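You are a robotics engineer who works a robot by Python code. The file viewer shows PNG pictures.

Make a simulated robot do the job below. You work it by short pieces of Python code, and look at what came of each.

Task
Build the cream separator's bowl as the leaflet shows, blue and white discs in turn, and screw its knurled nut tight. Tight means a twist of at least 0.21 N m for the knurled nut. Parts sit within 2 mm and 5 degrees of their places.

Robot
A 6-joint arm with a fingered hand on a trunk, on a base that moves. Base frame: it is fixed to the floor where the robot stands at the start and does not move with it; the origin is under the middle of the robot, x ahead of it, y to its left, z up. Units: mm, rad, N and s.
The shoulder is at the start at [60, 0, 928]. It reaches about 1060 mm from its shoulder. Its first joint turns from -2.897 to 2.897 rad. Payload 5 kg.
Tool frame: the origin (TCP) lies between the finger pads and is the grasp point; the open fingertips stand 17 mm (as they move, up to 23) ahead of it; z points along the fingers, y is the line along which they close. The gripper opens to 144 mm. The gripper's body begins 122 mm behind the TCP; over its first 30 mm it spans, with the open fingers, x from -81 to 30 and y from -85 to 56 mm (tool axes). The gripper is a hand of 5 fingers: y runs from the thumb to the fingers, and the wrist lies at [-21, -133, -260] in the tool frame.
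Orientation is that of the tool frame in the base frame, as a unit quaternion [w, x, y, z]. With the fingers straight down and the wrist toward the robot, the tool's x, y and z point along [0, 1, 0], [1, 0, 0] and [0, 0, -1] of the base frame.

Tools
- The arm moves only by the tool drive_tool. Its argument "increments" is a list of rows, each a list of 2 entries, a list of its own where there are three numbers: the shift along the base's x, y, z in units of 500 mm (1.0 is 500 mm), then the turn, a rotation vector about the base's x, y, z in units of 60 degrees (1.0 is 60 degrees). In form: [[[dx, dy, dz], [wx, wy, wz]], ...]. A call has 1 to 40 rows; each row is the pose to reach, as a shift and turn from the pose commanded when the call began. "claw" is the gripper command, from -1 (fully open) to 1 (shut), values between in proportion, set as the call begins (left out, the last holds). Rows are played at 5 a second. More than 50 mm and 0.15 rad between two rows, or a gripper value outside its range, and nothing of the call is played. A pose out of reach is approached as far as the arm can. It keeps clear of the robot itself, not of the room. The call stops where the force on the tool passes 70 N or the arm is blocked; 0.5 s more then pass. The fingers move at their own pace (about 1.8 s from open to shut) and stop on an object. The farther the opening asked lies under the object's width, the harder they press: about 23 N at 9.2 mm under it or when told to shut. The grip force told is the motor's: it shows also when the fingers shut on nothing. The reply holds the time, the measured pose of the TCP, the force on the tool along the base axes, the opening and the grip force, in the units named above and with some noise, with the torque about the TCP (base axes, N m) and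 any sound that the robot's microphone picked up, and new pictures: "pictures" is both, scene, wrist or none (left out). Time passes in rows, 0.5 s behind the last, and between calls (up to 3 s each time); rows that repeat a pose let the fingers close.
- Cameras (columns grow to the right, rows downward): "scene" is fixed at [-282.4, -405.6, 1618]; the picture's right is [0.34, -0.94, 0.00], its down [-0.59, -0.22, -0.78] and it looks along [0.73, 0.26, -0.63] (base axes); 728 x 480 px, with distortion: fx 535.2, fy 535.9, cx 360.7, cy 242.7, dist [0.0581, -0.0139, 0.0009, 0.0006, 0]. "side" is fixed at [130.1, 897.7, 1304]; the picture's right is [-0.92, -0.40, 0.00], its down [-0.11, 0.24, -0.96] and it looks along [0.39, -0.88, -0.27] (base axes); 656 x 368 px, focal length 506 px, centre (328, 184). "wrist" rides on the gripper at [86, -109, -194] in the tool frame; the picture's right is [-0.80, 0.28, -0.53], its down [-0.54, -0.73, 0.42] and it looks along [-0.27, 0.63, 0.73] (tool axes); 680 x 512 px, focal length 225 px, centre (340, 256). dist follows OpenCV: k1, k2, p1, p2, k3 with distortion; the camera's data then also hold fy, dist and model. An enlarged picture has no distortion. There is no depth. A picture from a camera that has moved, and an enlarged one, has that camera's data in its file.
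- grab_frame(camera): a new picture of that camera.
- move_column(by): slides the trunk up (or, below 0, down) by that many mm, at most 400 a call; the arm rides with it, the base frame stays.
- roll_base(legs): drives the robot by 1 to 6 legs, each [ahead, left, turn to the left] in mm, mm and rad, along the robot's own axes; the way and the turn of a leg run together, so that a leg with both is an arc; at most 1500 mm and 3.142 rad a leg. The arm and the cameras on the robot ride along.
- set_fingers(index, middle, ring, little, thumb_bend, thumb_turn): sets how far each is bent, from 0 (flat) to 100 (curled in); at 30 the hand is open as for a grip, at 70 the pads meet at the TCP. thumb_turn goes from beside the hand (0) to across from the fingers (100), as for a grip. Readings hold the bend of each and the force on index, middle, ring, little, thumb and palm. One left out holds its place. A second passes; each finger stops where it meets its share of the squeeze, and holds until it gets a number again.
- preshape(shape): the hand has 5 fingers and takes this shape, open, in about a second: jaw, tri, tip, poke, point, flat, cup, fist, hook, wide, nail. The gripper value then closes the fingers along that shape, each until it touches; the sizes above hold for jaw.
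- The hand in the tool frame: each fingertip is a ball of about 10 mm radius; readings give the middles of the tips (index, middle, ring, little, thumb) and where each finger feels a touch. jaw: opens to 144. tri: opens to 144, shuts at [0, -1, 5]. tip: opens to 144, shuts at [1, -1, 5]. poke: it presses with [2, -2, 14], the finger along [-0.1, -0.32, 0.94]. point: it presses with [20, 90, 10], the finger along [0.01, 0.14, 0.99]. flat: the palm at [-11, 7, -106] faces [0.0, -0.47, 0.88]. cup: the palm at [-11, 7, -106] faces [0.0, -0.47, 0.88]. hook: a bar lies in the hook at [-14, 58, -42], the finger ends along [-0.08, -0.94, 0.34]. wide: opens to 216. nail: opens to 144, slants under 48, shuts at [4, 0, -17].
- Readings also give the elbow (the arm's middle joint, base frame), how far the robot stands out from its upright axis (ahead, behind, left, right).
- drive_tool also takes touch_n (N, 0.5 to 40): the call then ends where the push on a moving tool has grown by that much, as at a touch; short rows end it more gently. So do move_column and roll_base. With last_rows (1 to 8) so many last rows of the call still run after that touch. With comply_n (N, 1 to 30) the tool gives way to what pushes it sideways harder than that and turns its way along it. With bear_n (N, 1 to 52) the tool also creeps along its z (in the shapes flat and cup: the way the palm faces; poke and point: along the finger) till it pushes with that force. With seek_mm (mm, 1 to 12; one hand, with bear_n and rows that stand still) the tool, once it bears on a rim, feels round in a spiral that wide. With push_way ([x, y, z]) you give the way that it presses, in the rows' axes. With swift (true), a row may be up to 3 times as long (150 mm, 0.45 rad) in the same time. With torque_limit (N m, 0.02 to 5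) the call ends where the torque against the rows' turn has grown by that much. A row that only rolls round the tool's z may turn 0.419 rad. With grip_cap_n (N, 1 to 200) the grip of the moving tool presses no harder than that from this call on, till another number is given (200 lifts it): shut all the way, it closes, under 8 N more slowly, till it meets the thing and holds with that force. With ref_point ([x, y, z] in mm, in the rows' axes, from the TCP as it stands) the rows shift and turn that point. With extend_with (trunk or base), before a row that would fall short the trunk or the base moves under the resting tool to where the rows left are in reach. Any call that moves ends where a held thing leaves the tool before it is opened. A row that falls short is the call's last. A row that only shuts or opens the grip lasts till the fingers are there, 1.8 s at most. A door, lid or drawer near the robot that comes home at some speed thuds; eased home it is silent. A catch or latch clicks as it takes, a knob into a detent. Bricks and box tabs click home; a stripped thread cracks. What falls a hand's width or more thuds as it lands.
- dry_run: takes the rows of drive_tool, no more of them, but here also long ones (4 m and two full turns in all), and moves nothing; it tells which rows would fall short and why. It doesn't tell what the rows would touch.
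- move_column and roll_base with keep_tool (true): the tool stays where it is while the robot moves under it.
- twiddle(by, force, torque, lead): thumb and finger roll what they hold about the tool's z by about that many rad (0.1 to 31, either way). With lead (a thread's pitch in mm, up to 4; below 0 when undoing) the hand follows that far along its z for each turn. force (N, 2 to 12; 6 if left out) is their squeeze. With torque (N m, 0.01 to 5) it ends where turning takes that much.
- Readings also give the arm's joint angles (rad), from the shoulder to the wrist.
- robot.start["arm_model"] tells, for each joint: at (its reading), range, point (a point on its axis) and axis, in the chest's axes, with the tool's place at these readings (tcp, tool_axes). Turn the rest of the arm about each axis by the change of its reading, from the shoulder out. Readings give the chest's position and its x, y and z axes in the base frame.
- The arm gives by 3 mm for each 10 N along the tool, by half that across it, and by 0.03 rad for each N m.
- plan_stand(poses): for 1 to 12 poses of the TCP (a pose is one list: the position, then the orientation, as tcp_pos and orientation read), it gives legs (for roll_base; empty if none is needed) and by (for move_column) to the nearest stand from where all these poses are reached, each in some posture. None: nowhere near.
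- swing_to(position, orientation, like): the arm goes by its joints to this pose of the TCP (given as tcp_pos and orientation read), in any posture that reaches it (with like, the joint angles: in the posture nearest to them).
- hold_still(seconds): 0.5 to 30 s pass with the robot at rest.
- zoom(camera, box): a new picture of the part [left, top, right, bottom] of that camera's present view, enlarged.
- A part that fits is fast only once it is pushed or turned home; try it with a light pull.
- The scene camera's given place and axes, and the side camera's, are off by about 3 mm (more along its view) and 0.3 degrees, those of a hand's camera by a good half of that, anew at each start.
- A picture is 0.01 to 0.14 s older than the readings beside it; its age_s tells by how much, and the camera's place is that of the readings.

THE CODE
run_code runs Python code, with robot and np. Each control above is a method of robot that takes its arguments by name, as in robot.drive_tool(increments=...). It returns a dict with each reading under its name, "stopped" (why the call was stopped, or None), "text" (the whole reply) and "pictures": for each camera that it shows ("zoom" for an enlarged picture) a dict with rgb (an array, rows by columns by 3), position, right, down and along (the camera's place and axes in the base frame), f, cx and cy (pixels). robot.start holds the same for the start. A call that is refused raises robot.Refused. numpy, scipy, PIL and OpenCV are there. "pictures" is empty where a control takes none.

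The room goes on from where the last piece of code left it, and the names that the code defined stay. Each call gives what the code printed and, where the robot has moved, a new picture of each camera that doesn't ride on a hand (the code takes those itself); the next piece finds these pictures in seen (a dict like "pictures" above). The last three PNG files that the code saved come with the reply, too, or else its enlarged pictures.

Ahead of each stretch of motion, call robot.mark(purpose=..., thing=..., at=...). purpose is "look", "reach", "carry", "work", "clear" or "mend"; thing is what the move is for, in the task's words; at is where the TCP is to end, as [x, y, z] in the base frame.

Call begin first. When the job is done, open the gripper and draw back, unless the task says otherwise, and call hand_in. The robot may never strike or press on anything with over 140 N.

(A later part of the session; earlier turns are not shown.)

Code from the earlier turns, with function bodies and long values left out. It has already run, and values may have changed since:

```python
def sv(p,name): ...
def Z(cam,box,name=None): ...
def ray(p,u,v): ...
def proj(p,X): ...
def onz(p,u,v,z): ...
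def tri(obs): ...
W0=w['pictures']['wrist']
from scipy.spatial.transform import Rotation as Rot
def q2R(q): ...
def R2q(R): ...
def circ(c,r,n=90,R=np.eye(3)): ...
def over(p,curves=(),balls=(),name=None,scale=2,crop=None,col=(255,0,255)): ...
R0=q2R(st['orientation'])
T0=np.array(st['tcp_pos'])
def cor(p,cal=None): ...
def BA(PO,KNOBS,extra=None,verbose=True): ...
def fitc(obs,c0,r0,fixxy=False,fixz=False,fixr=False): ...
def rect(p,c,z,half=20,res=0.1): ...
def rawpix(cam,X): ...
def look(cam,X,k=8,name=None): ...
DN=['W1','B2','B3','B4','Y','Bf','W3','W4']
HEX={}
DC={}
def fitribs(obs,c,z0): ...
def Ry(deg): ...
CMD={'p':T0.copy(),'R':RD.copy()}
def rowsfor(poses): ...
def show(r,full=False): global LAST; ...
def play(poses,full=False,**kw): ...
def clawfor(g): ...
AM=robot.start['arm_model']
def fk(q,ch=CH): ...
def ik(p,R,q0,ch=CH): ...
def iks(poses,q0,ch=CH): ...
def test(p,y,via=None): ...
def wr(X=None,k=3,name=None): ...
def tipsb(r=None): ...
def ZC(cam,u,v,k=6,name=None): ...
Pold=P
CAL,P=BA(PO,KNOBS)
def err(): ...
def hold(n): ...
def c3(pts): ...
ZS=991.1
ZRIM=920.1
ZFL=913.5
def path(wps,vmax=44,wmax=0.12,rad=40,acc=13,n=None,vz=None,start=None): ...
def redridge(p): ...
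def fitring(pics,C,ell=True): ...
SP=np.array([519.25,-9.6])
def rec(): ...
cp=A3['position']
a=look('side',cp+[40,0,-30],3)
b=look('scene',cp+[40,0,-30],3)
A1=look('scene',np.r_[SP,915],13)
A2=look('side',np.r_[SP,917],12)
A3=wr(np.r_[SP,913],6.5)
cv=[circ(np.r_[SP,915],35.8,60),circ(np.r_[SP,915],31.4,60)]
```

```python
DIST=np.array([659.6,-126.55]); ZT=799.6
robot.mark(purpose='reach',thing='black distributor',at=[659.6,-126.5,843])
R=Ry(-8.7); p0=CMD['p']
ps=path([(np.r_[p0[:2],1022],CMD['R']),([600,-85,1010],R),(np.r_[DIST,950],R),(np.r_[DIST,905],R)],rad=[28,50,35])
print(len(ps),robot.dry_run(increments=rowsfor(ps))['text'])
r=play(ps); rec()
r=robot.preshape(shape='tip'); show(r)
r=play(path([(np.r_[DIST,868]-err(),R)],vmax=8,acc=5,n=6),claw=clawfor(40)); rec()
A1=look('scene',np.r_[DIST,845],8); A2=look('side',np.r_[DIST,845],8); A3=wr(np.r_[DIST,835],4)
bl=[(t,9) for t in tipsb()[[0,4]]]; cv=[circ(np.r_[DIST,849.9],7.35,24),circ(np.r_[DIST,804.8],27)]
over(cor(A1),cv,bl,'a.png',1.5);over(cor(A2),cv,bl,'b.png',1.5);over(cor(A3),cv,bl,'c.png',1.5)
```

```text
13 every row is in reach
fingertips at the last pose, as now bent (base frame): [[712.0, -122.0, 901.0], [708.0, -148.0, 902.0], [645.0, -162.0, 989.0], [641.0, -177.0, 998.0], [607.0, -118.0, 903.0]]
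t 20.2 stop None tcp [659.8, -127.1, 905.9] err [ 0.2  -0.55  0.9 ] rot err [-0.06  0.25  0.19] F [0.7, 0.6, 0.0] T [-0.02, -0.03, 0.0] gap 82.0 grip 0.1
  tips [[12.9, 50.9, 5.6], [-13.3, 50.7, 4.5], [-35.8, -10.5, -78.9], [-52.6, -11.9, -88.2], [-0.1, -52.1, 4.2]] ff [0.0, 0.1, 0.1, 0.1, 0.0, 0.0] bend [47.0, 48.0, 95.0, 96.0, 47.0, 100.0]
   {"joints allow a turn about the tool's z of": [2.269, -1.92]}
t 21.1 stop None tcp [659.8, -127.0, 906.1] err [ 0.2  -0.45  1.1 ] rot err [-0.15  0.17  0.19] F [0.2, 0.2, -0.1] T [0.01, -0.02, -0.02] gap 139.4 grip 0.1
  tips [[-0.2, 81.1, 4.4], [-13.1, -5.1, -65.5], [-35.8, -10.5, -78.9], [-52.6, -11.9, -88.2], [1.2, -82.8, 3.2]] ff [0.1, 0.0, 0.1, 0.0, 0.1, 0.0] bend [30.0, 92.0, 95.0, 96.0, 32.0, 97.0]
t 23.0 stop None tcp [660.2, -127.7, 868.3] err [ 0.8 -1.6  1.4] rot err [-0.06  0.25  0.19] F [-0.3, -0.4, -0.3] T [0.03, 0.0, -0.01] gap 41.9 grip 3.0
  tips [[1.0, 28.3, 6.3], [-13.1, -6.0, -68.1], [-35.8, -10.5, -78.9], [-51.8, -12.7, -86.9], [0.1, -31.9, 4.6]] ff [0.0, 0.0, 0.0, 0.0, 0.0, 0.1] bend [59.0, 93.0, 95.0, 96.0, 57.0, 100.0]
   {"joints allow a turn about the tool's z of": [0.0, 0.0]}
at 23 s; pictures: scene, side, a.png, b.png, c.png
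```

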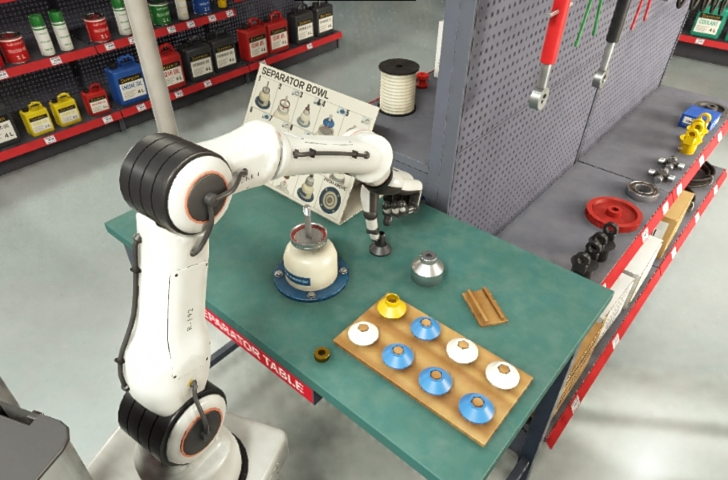

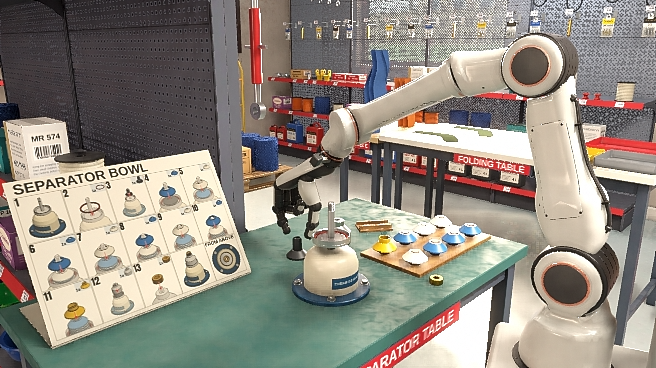

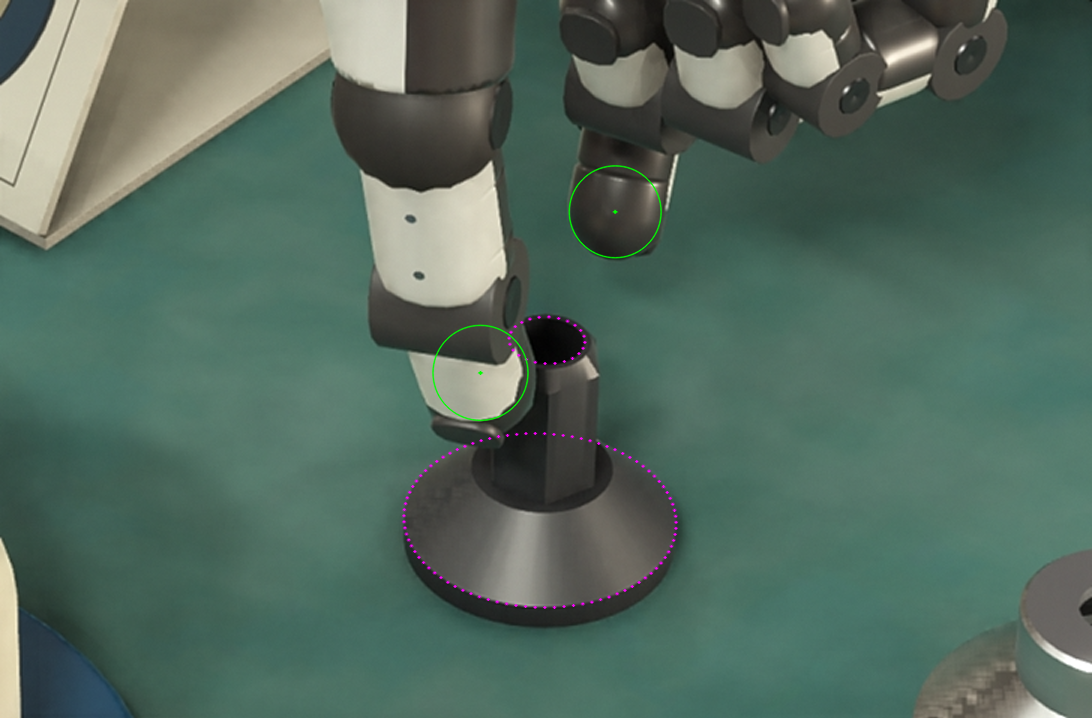

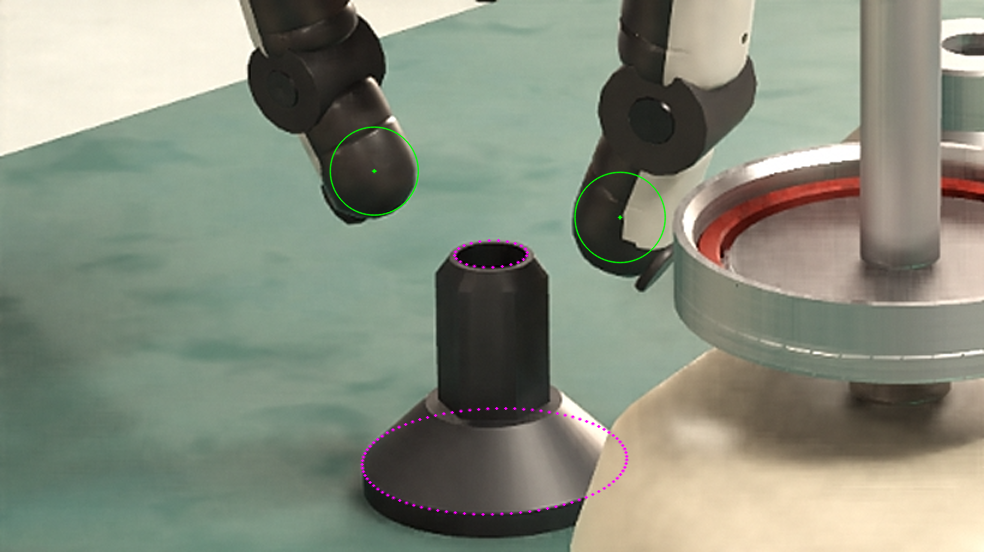

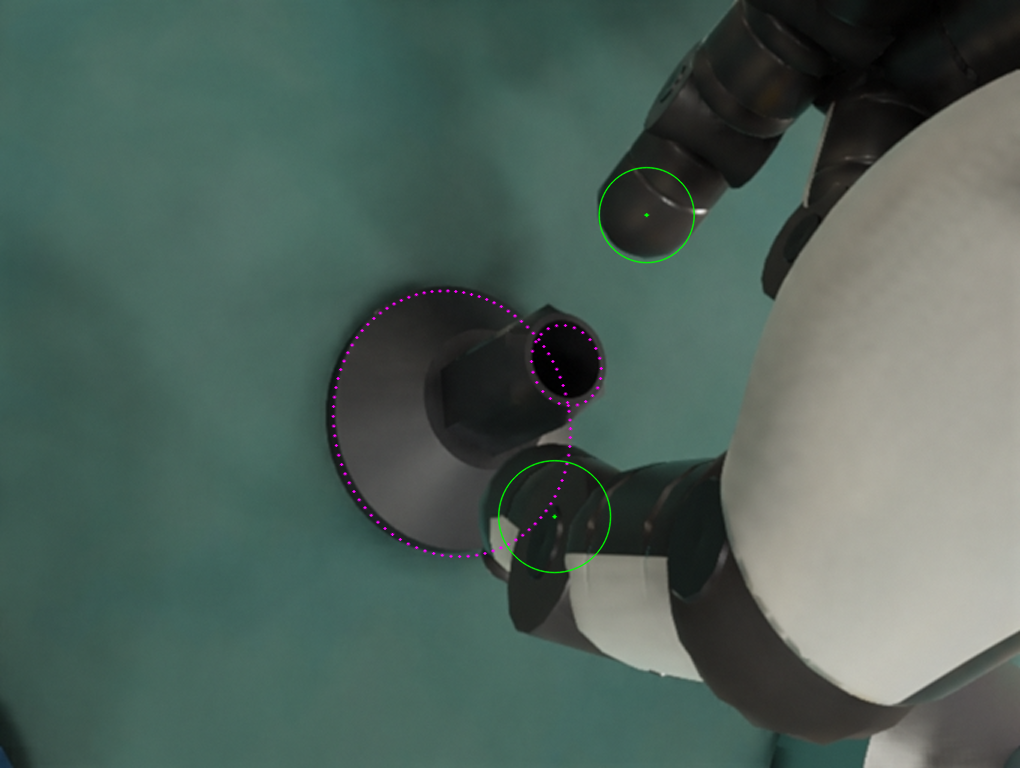

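```python
tgt=np.r_[DIST,843]-R@np.array([0.6,-0.8,0])
r=play(path([(tgt-err(),R)],vmax=12,acc=6)); rec(); print('miss',np.array(LAST['tcp_pos'])-tgt)
r=play(hold(1),claw=1,grip_cap_n=8); rec()
A1=look('scene',np.r_[DIST,830],10,'a.png'); A2=look('side',np.r_[DIST,830],10,'b.png'); A3=wr(np.r_[DIST,830],5,'c.png')
```

```text
t 24.4 stop None tcp [660.4, -128.5, 843.0] err [ 0.9  -2.84  1.4 ] rot err [-0.06  0.25  0.19] F [-1.0, -0.5, -0.5] T [-0.03, 0.03, 0.07] gap 41.3 grip 0.1
  tips [[0.7, 30.3, 6.7], [-11.3, -4.4, -67.5], [-35.6, -9.9, -78.2], [-51.8, -12.7, -86.9], [-0.3, -31.0, 3.8]] ff [0.0, 0.0, 0.1, 0.0, 0.0, 0.0] bend [59.0, 93.0, 95.0, 96.0, 58.0, 100.0]
   {"joints allow a turn about the tool's z of": [0.0, 0.0]}
miss [ 0.1  -1.24  0.  ]
t 25.9 stop None tcp [659.8, -126.5, 843.3] err [ 0.3  -0.84  1.7 ] rot err [-0.06  0.25  0.19] F [0.4, -0.7, -0.3] T [0.02, -0.01, 0.02] gap 15.6 grip 7.9
  tips [[1.6, 14.0, 5.9], [-12.7, -5.0, -70.1], [-34.6, -10.0, -82.7], [-50.0, -10.9, -91.3], [0.0, -22.2, 4.2]] ff [6.2, 0.1, 0.0, 0.0, 6.2, 0.0] bend [67.0, 95.0, 96.0, 98.0, 64.0, 100.0]
   {'mean force': [0.17, -0.04, 0.15], 'touch': [[1.3, 7.1, 6.2], None, None, None, [0.7, -13.1, 4.1]], "joints allow a turn about the tool's z of": [0.0, 0.0]}
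at 26 s; pictures: scene, side, a.png, b.png, c.png
```

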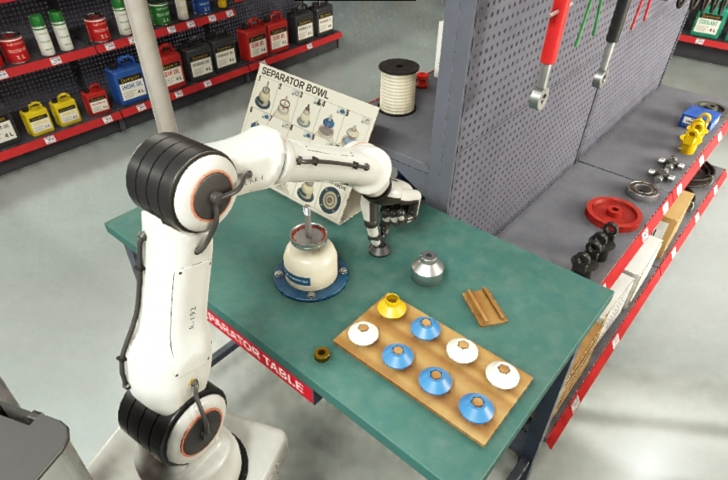

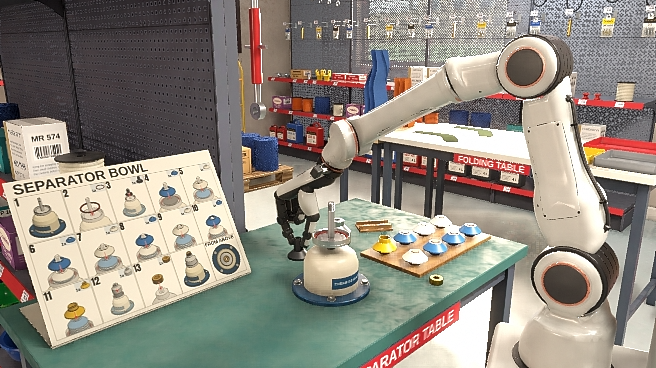

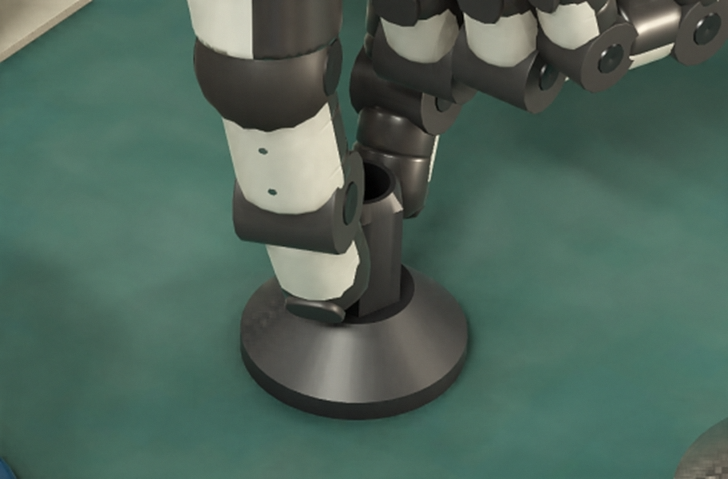

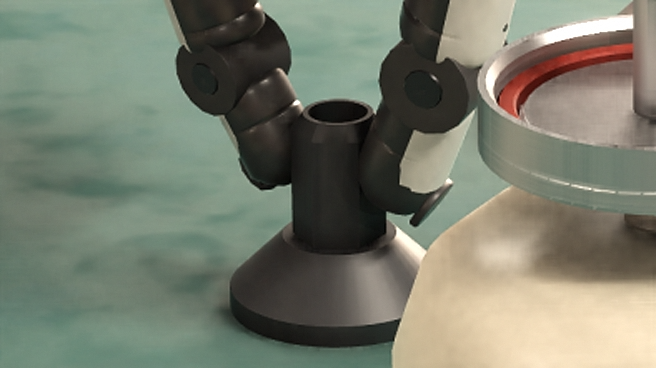

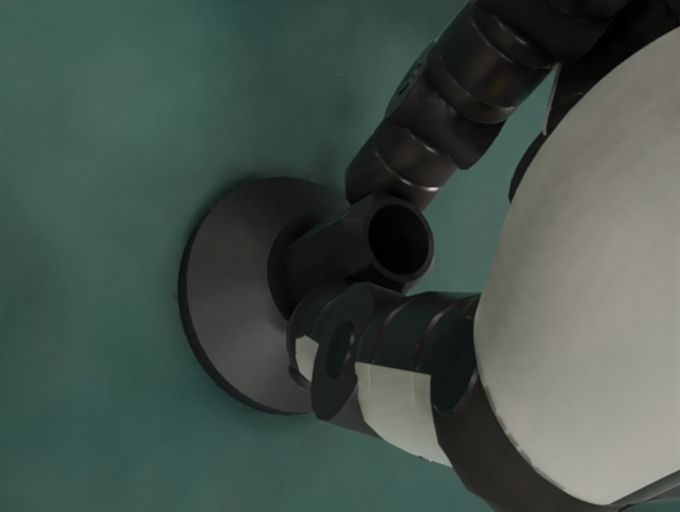

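```python
off=np.array([0.7,-3.0,43.7])
tgt=np.r_[SP,ZS+7]-R@off
robot.mark(purpose='carry',thing='black distributor',at=list(map(float,np.r_[SP,ZFL]-R@off)))
p0=CMD['p']
ps=path([(p0+[0,0,150],R),([570,-52,1066],R),(np.r_[tgt[:2],1066],R),(tgt-[0,0,1.5],R)],rad=[90,40,20],vz=12)
print(len(ps),robot.dry_run(increments=rowsfor(ps))['text'])
r=play(ps); rec()
C=np.array(LAST['tcp_pos'])+q2R(LAST['orientation'])@off; print(C)
A1=look('scene',C+[0,0,10],10); A2=look('side',C+[0,0,12],8); A3=wr(C+[0,0,10],5)
def distcv(C,Rm=np.eye(3)): return [circ(C+Rm@[0,0,50.2],7.35,24,Rm),circ(C+Rm@[0,0,5.2],27,60,Rm),circ(C,27,60,Rm),circ(C+Rm@[0,0,18.6],13.9,36,Rm)]
cv=distcv(C)+[circ(np.r_[SP,ZS],5.3,20),circ(np.r_[SP,972.7],6.75,20)]
over(cor(A1),cv,[],'a.png',2);over(cor(A2),cv,[],'b.png',2);over(cor(A3),cv,[],'c.png',1.5)
```

```text
13 every row is in reach
fingertips at the last pose, as now bent (base frame): [[536.0, -12.0, 1036.0], [515.0, -23.0, 1113.0], [506.0, -45.0, 1124.0], [503.0, -60.0, 1133.0], [500.0, -8.0, 1038.0]]
t 28.9 stop None tcp [522.1, -12.2, 1042.7] err [-0.01 -1.45  2.4 ] rot err [-0.07  0.09 -0.06] F [-0.1, -0.6, -0.5] T [0.02, -0.02, 0.01] gap 14.0 grip 8.1
  tips [[0.2, 13.6, 5.3], [-11.6, -2.9, -82.7], [-35.5, -5.9, -92.8], [-52.1, -7.7, -100.0], [0.0, -22.2, 4.2]] ff [7.6, 0.1, 0.0, 0.0, 7.6, 0.1] bend [67.0, 100.0, 100.0, 100.0, 64.0, 100.0]
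   {'touch': [[0.9, 6.9, 5.4], None, None, None, [0.3, -12.0, 3.8]], "joints allow a turn about the tool's z of": [2.094, -1.92]}
[519.18 -11.11 999.  ]
at 29 s; pictures: scene, side, a.png, b.png, c.png
```

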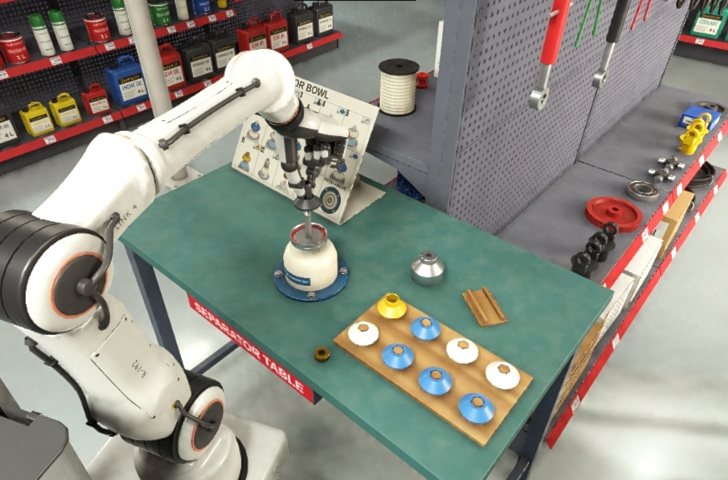

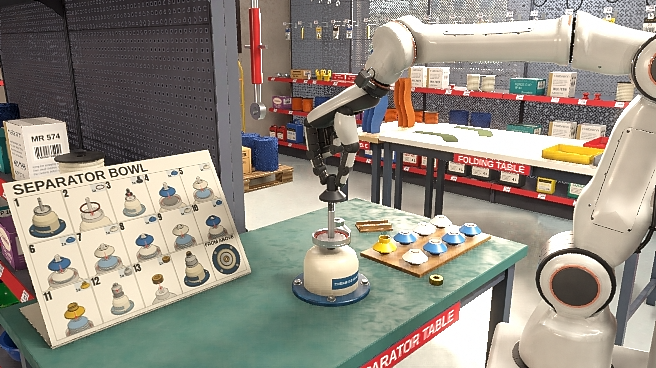

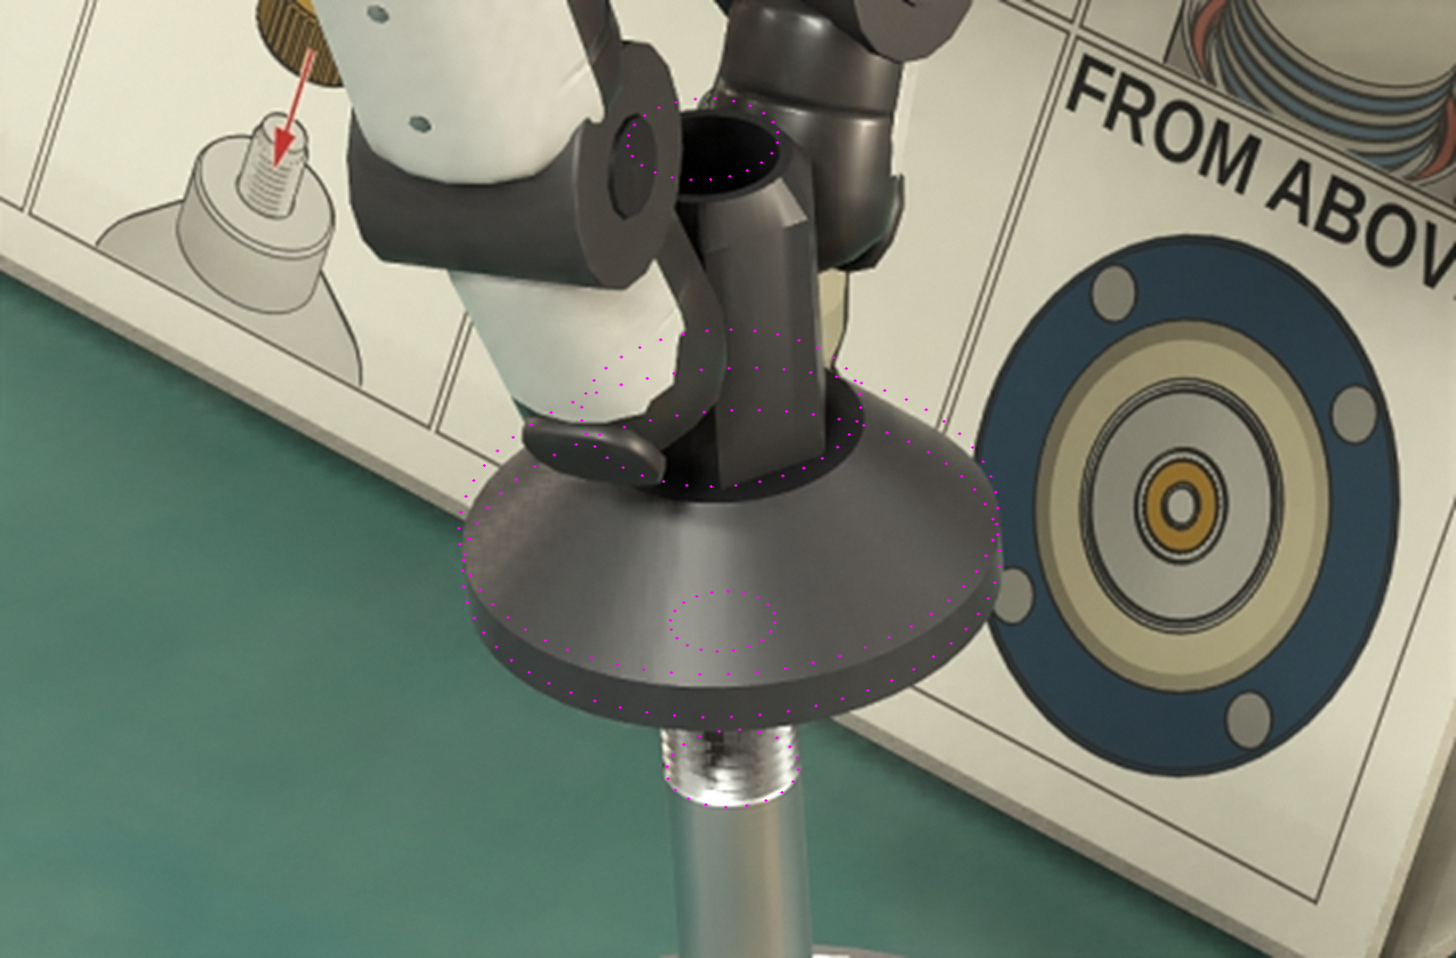

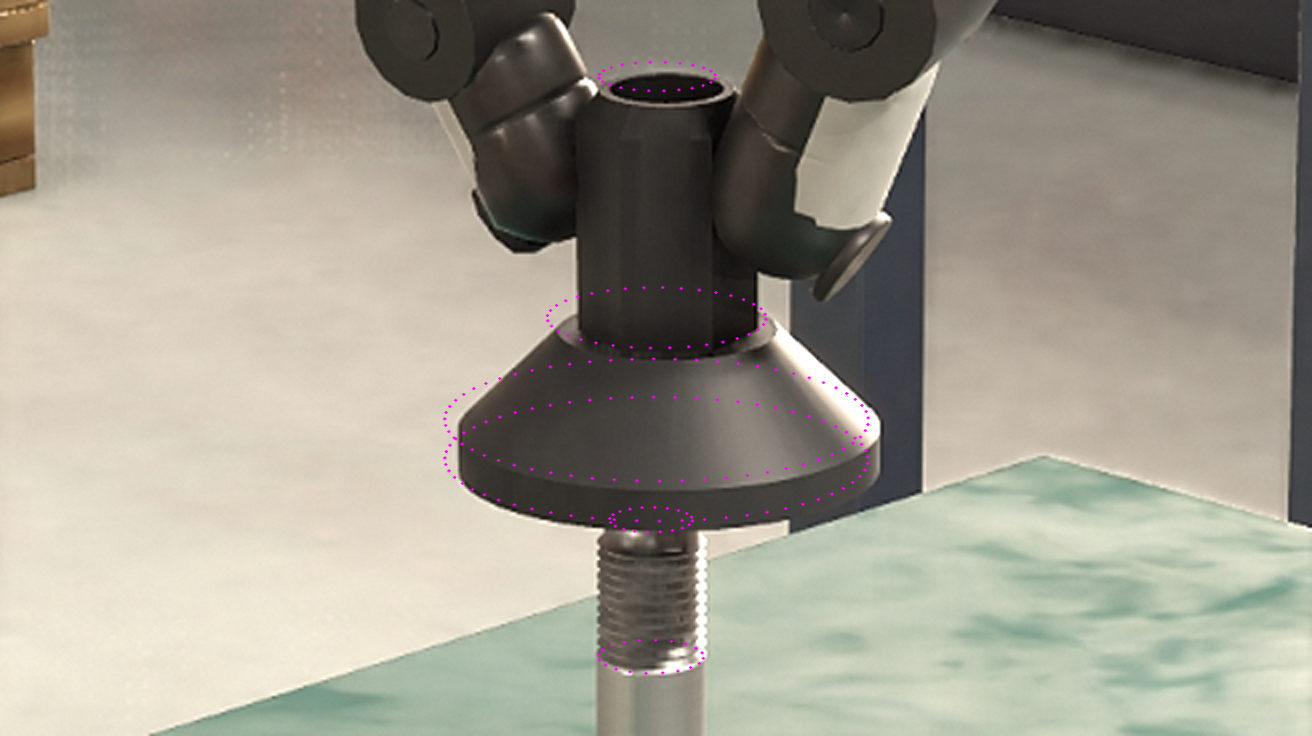

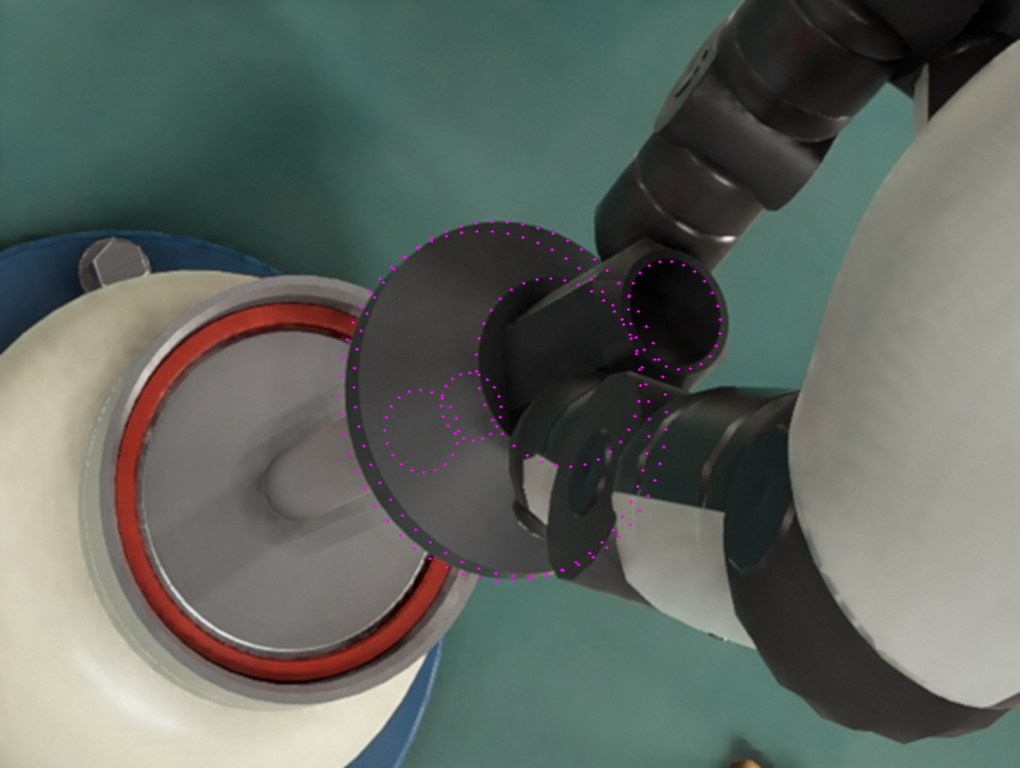

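```python
h=lambda L,s=2:[(u/s,v/s) for u,v in L]
print('base top',fitc([(A1,h([(463,535),(1000,520),(730,687)])),(A2,h([(458,432),(881,428),(670,490)]))],C+[0,0,5],27))
print('base bot',fitc([(A1,h([(466,578),(1003,562),(733,730)])),(A2,h([(458,470),(881,468),(670,531)]))],C,27))
print('bore',fitc([(A1,h([(779,152),(703,113),(705,194)])),(A2,h([(609,88),(724,88),(666,74),(666,102)]))],C+[0,0,50],7.35,fixr=True))
print('spindle',fitc([(A1,h([(668,770),(801,765),(735,807)])),(A2,h([(597,658),(705,658),(651,674)]))],np.r_[SP,972.7],6.75))
g=robot.grab_frame(camera='wrist'); print(g['text']); print(A3['position'],g['pictures']['wrist']['position'])
print(np.array(LAST['tcp_pos'])+q2R(LAST['orientation'])@[86,-109,-194])
print(W0['position'],T0+R0@[86,-109,-194])
```

```text
base top (array([ 517.88,  -11.89, 1003.26]), np.float64(26.96), 0.19)
base bot (array([517.87, -11.9 , 998.01]), np.float64(27.01), 0.23)
bore (array([ 518.2 ,  -11.43, 1047.96]), 7.35, 0.19)
spindle (array([519.33,  -9.73, 972.64]), np.float64(6.86), 0.08)
taken
[ 428.    88.5 1236.3] [ 428.    88.5 1236.3]
[ 427.76   89.65 1236.71]
[ 189.9  331.  1318.2] [ 189.63  330.93 1317.27]
at 29 s; pictures: none, as the robot has not moved
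```

```python
SP=np.array([519.3,-9.65])
Rs=np.array(robot.start['chest axes']).T@np.array(AM['tool_axes']).T
camR=lambda p:np.c_[p['right'],p['down'],p['along']]
RCT=Rs.T@camR(W0); PCT=Rs.T@(W0['position']-T0)
def now():
    p=robot.grab_frame(camera='wrist')['pictures']['wrist']; U,_,Vt=np.linalg.svd(camR(p)@RCT.T); Rn=U@Vt
    return p['position']-Rn@PCT,Rn
t0,Rn=now(); print(t0,np.degrees(Rot.from_matrix(Rn@CMD['R'].T).as_rotvec()))
offb=np.array([517.9,-11.9,998.0])-t0
d=np.r_[SP-[517.9,-11.9],-4.0]
r=play([(CMD['p']+d*[.7,.7,.4],R),(CMD['p']+d,R),(CMD['p']+d,R)]); rec()
t1,_=now(); print('now',t1,'base',t1+offb)
A1=look('scene',C+[0,0,10],10); A2=look('side',C+[0,0,12],8)
cv=distcv(t1+offb)+[circ(np.r_[SP,972.7],6.75,20)]
over(cor(A1),cv,[],'a.png',2);over(cor(A2),cv,[],'b.png',2); print(now()[0])
```

```text
[ 522.59  -13.12 1041.48] [-0.1   0.08  0.04]
t 29.7 stop None tcp [523.2, -8.6, 1036.8] err [-0.31 -0.1   0.5 ] rot err [-0.07  0.09 -0.06] F [0.1, -0.7, -0.2] T [-0.01, 0.03, -0.02] gap 14.4 grip 7.8
  tips [[0.2, 13.6, 5.3], [-11.6, -2.9, -82.7], [-35.5, -5.9, -92.8], [-52.1, -7.7, -100.0], [0.0, -22.2, 4.2]] ff [7.8, 0.1, 0.0, 0.0, 7.9, 0.0] bend [67.0, 100.0, 100.0, 100.0, 64.0, 100.0]
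   {'touch': [[0.9, 7.3, 6.3], None, None, None, [0.3, -13.2, 4.1]], "joints allow a turn about the tool's z of": [2.094, -1.92]}
now [ 524.02  -10.13 1037.15] base [519.33  -8.91 993.67]
[ 524.02  -10.13 1037.15]
at 30 s; pictures: scene, side, a.png, b.png
```

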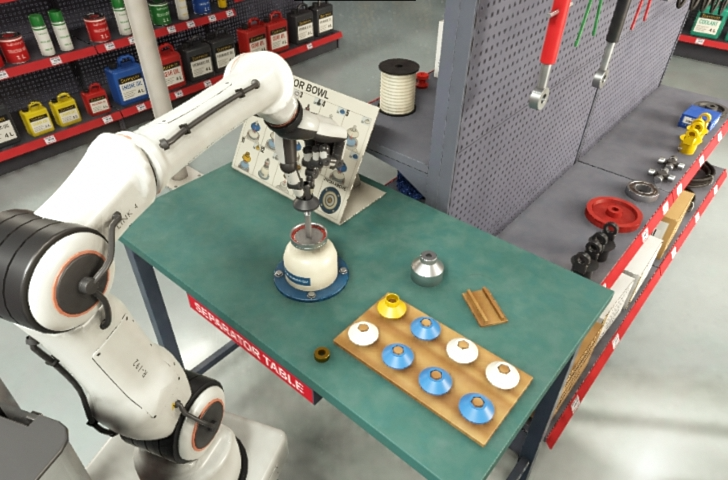

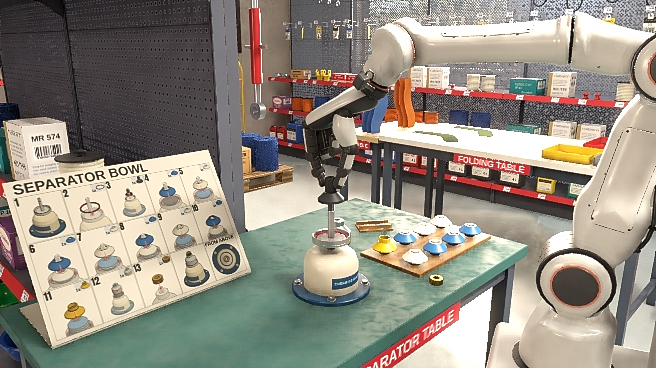

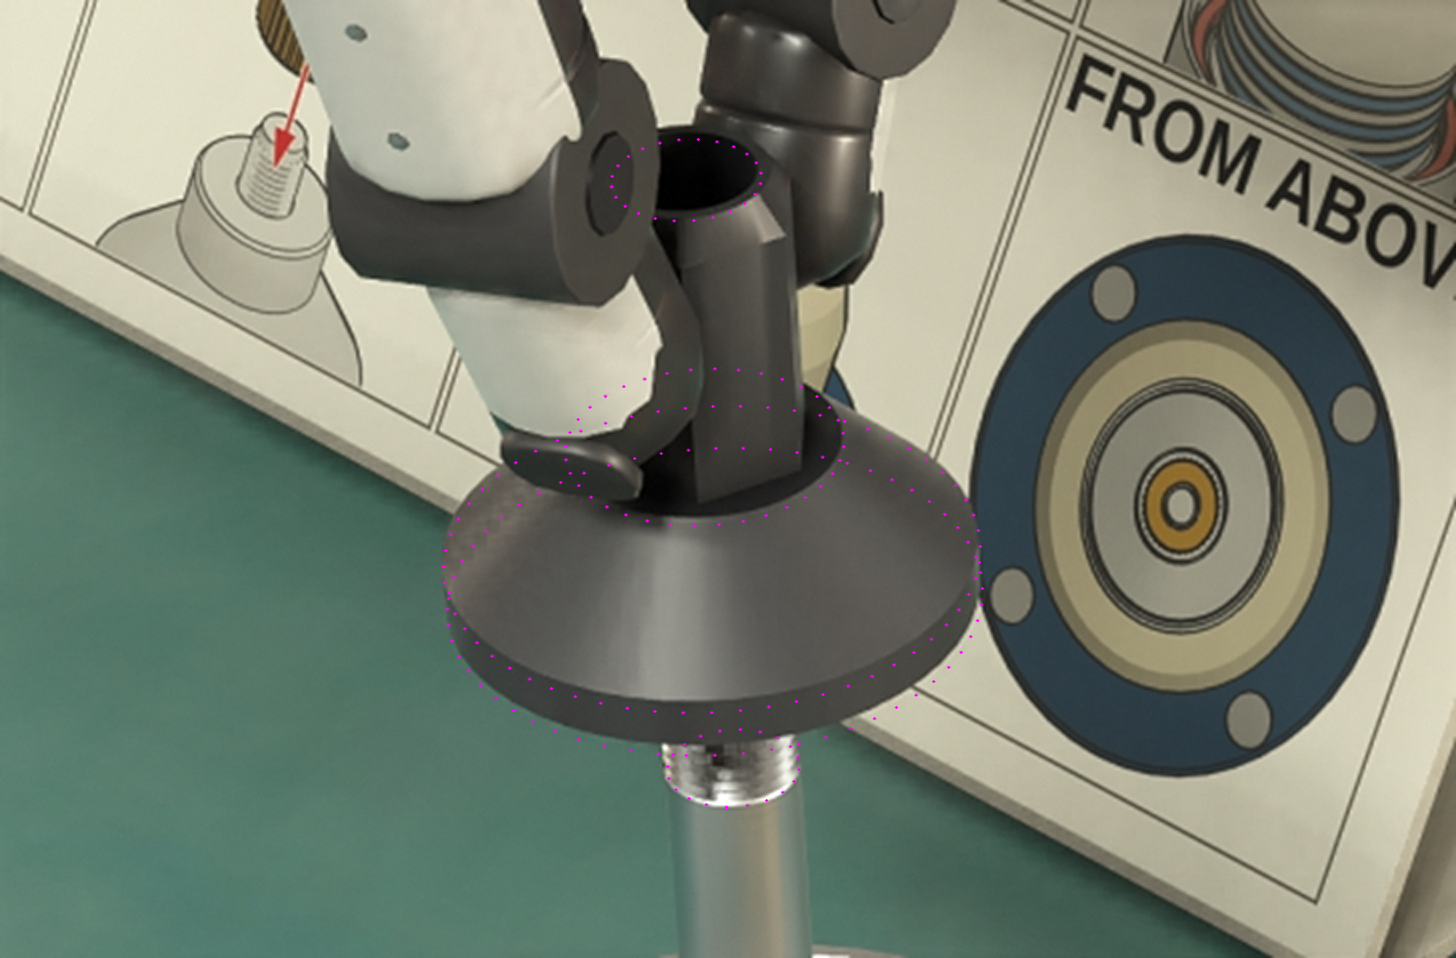

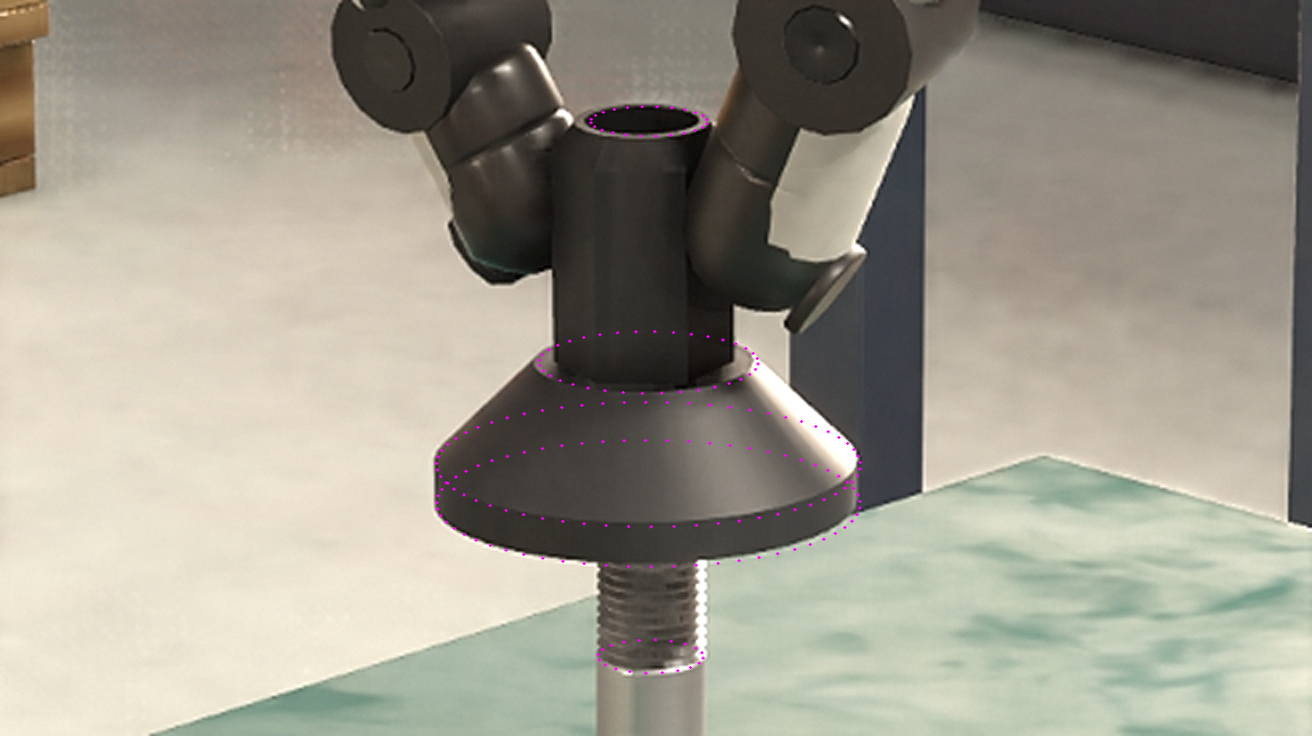

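```python
p0=CMD['p'].copy(); d=np.array([-0.1,-0.6,0])
ps=[(p0+d+[0,0,-z],R) for z in [2,4.5,7.5]+list(np.arange(12,76,5.))+[76,79,81,83]]
r=play(ps,touch_n=4); rec()
t1,_=now(); print('now',t1,'base',t1+offb)
A1=look('scene',t1+offb+[0,0,20],8,'a.png'); A2=look('side',t1+offb+[0,0,30],7,'b.png')
```

```text
t 34.6 stop stopped in row 20: the force on the tool changed by as much as was asked; the commanded pose now lies on the row's line, as far along as the tool got tcp [522.3, -9.3, 957.0] err [0. 0. 0.] rot err [-0.07  0.09 -0.06] F [-0.9, -0.2, 1.8] T [0.01, -0.01, -0.03] gap 15.1 grip 8.2
  tips [[0.2, 13.6, 5.3], [-11.6, -2.9, -82.7], [-35.5, -5.9, -92.8], [-52.1, -7.7, -100.0], [1.1, -21.7, 3.7]] ff [7.5, 0.0, 0.0, 0.0, 8.8, 0.1] bend [67.0, 100.0, 100.0, 100.0, 64.0, 100.0]
   {'touch': [[1.4, 7.3, 6.2], None, None, None, [0.7, -13.3, 3.7]], "joints allow a turn about the tool's z of": [2.618, -2.094], 'stopped in row 20': "the force on the tool changed by as much as was asked; the commanded pose now lies on the row's line, as far along as the tool got"}
now [522.86 -10.8  956.88] base [518.18  -9.58 913.4 ]
at 35 s; pictures: scene, side, a.png, b.png
```

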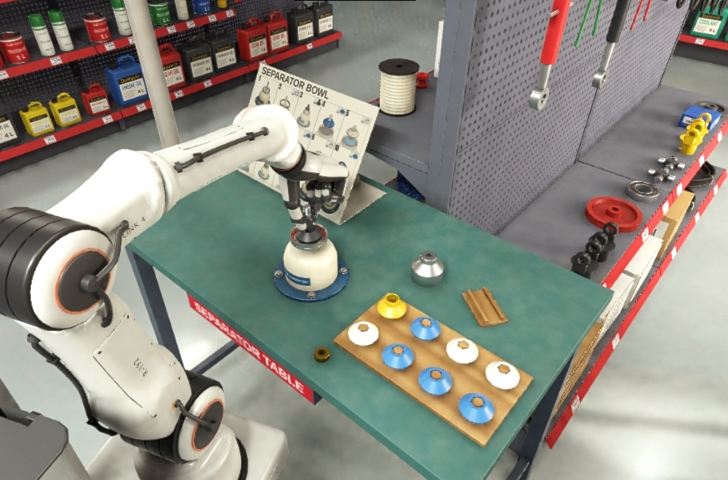

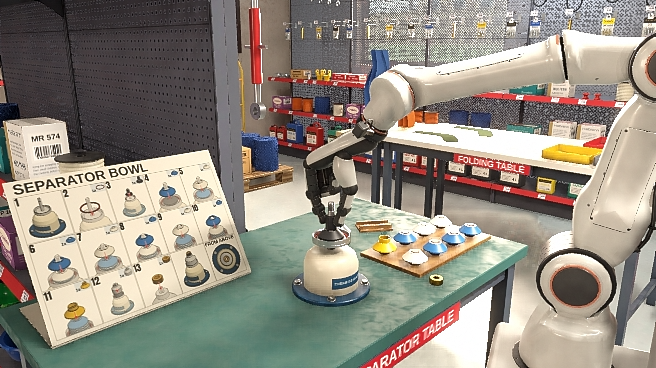

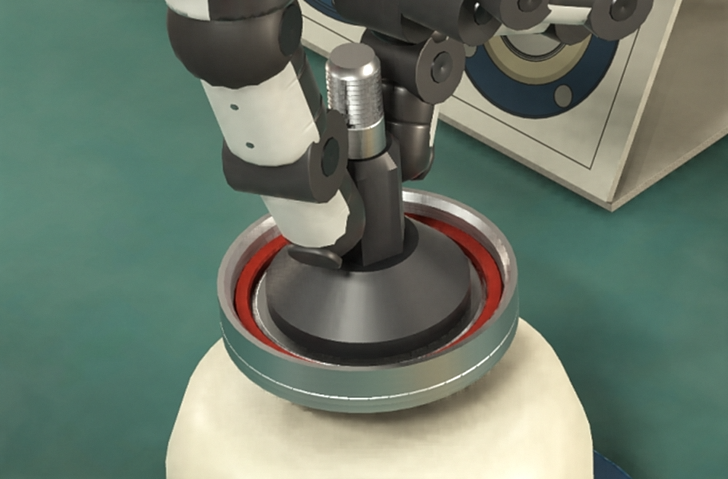

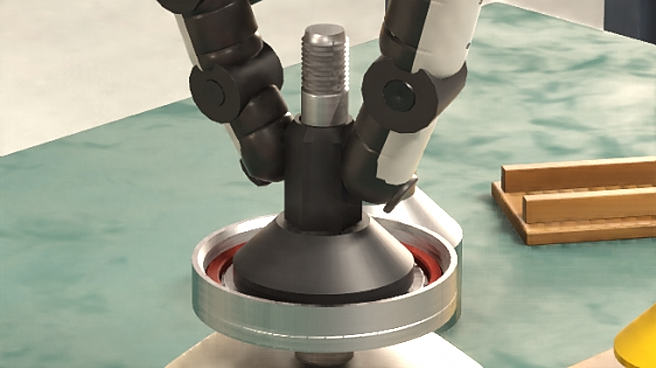

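```python
for k in DN: DC[k]=DC[k]-Pold[k][:2]+P[k][:2]
print(DC)
ZG=828.7
def gpose(k,y): 
    R=Ry(y); return np.r_[DC[k],ZG]-R@np.array([0.3,-0.8,0]),R
robot.mark(purpose='clear',thing='black distributor',at=[522.,-9.,1020.])
p0=CMD['p'].copy(); g,Rg=gpose('Bf',9)
ps=hold(2)+path([(np.r_[p0[:2],1025],CMD['R']),([490,-130,1015],Ry(0)),(g+[0,0,125],Rg),(g+[0,0,55],Rg)],rad=[25,70,50])
print(len(ps),robot.dry_run(increments=rowsfor(ps))['text'])
r=play(ps,claw=clawfor(60)); rec()
robot.mark(purpose='reach',thing='first blue disc',at=list(map(float,g)))
r=robot.preshape(shape='tri'); show(r)
pa=look('scene',np.r_[SP,945],14,'a.png'); pb=look('side',np.r_[SP,945],12,'b.png')
```

```text
{'W1': array([ 380.88, -181.24]), 'B2': array([ 350.91, -259.71]), 'B3': array([ 320.95, -338.3 ]), 'B4': array([ 291.02, -416.88]), 'Bf': array([ 435.1 , -291.93]), 'W3': array([ 405.03, -370.66]), 'W4': array([ 374.94, -449.03]), 'Y': array([ 464.56, -213.47])}
18 every row is in reach
fingertips at the last pose, as now bent (base frame): [[450.0, -290.0, 878.0], [435.0, -305.0, 967.0], [436.0, -328.0, 977.0], [437.0, -345.0, 984.0], [415.0, -295.0, 880.0]]
t 39.9 stop None tcp [436.9, -293.9, 883.7] err [ 0.97 -1.8   0.  ] rot err [0.07 0.09 0.01] F [-0.1, -0.7, 0.4] T [0.0, -0.02, -0.03] gap 59.4 grip 0.0
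  tips [[0.3, 40.5, 6.2], [-12.7, -4.9, -67.0], [-35.0, -10.1, -78.8], [-52.7, -11.0, -86.9], [0.6, -41.6, 4.3]] ff [0.0, 0.0, 0.0, 0.0, 0.0, 0.0] bend [53.0, 93.0, 95.0, 96.0, 54.0, 100.0]
   {"joints allow a turn about the tool's z of": [0.698, -1.222]}
t 40.8 stop None tcp [436.9, -293.9, 883.9] err [ 0.97 -1.8   0.2 ] rot err [0.07 0.09 0.01] F [-0.4, -0.6, -0.6] T [-0.01, 0.01, -0.01] gap 136.6 grip 0.0
  tips [[11.6, 79.8, 5.0], [-12.5, 75.9, 6.6], [-35.0, -10.1, -78.8], [-52.7, -11.0, -86.9], [-0.3, -82.7, 3.5]] ff [0.0, 0.0, 0.0, 0.2, 0.0, 0.1] bend [31.0, 33.0, 95.0, 96.0, 33.0, 97.0]
at 41 s; pictures: scene, side, a.png, b.png
```

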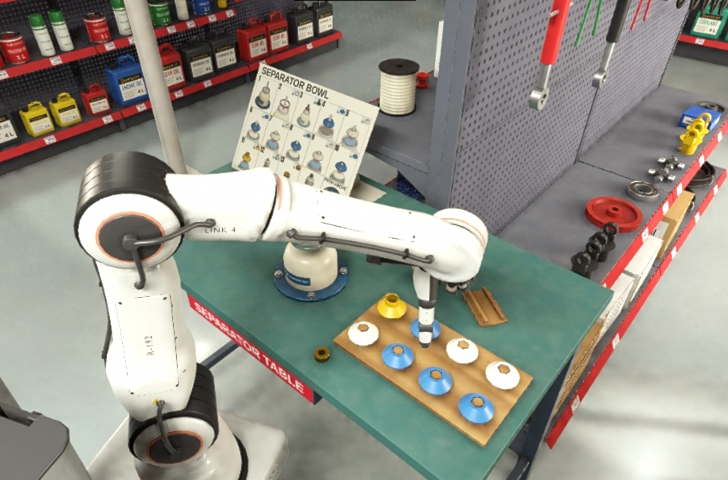

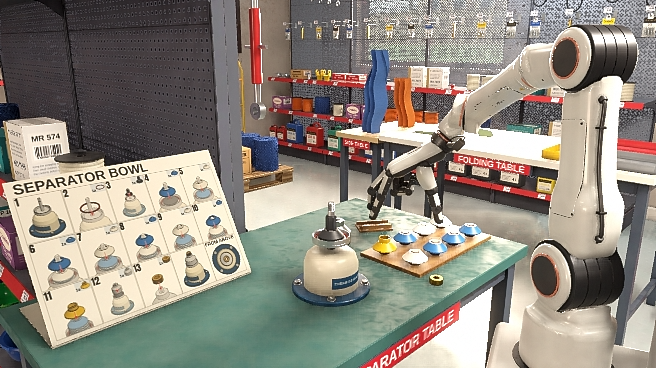

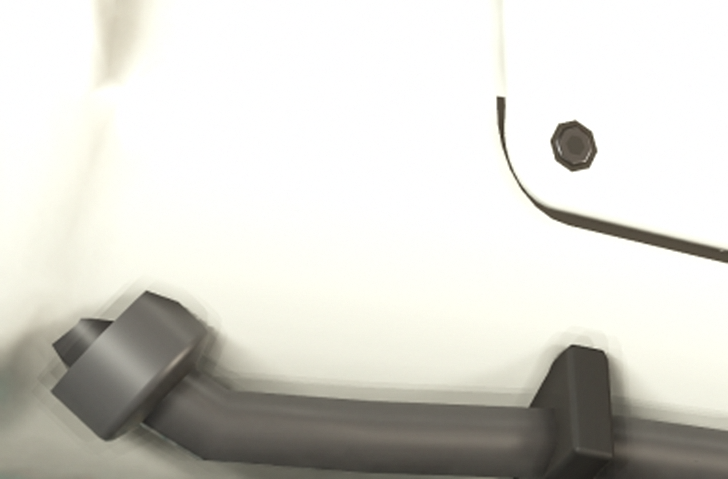

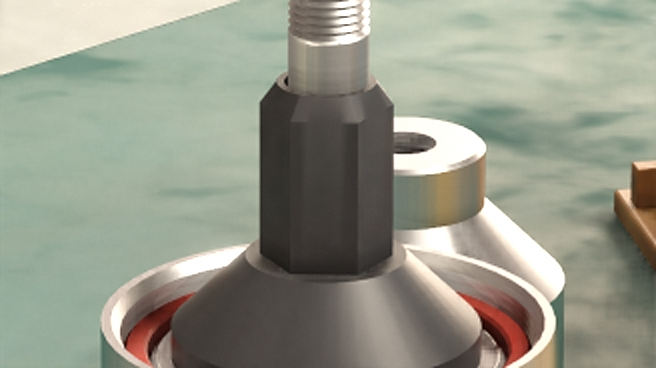

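```python
print(fitribs([(pb,[(291,122),(358,123),(260,101),(393,104)])],SP+[0.3,0.1],959))
r=play(path([(g-err()-[0,0,0.7],Rg)],vmax=12,acc=5,n=7),claw=clawfor(75)); rec(); print('miss',np.array(LAST['tcp_pos'])-g, now()[0]-[.6,-1.5,0]-g)
def disccv(C,Rm=np.eye(3),h=None):
    cv=[circ(C+Rm@[0,0,1.3],29.5,60,Rm),circ(C+Rm@[0,0,-1.3],29.5,60,Rm),circ(C+Rm@[0,0,16.35],15.1,40,Rm)]
    if h is not None:
        t=np.radians(h+60*np.arange(6)); cv.append(C+(Rm@np.stack([11.9*np.cos(t),11.9*np.sin(t),np.full(6,16.35)])).T)
    return cv
C=np.r_[DC['Bf'],822.4]
A2=look('side',C,9); A3=wr(C,4)
bl=[(t,9) for t in tipsb()[[0,1,4]]]; cv=disccv(C,h=HEX['Bf'])
over(cor(A2),cv,bl,'a.png',2);over(cor(A3),cv,bl,'b.png',1.5)
```

```text
(array([ 21.28,  11.45, 959.75]), np.float64(0.486005439054148))
t 42.9 stop None tcp [436.0, -290.7, 827.8] err [ 1.03 -0.4  -0.  ] rot err [0.07 0.09 0.01] F [0.5, 0.0, 0.8] T [-0.03, 0.03, 0.0] gap 75.3 grip 0.0
  tips [[12.3, 48.0, 6.0], [-13.0, 49.2, 4.7], [-34.8, -10.2, -78.7], [-51.2, -10.7, -87.1], [0.2, -48.6, 4.2]] ff [0.1, 0.0, 0.1, 0.1, 0.0, 0.0] bend [49.0, 49.0, 95.0, 96.0, 49.0, 100.0]
   {"joints allow a turn about the tool's z of": [0.524, -1.222]}
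miss [ 0.07  1.4  -0.9 ] [ 0.75  2.32 -1.68]
at 43 s; pictures: scene, side, a.png, b.png
```

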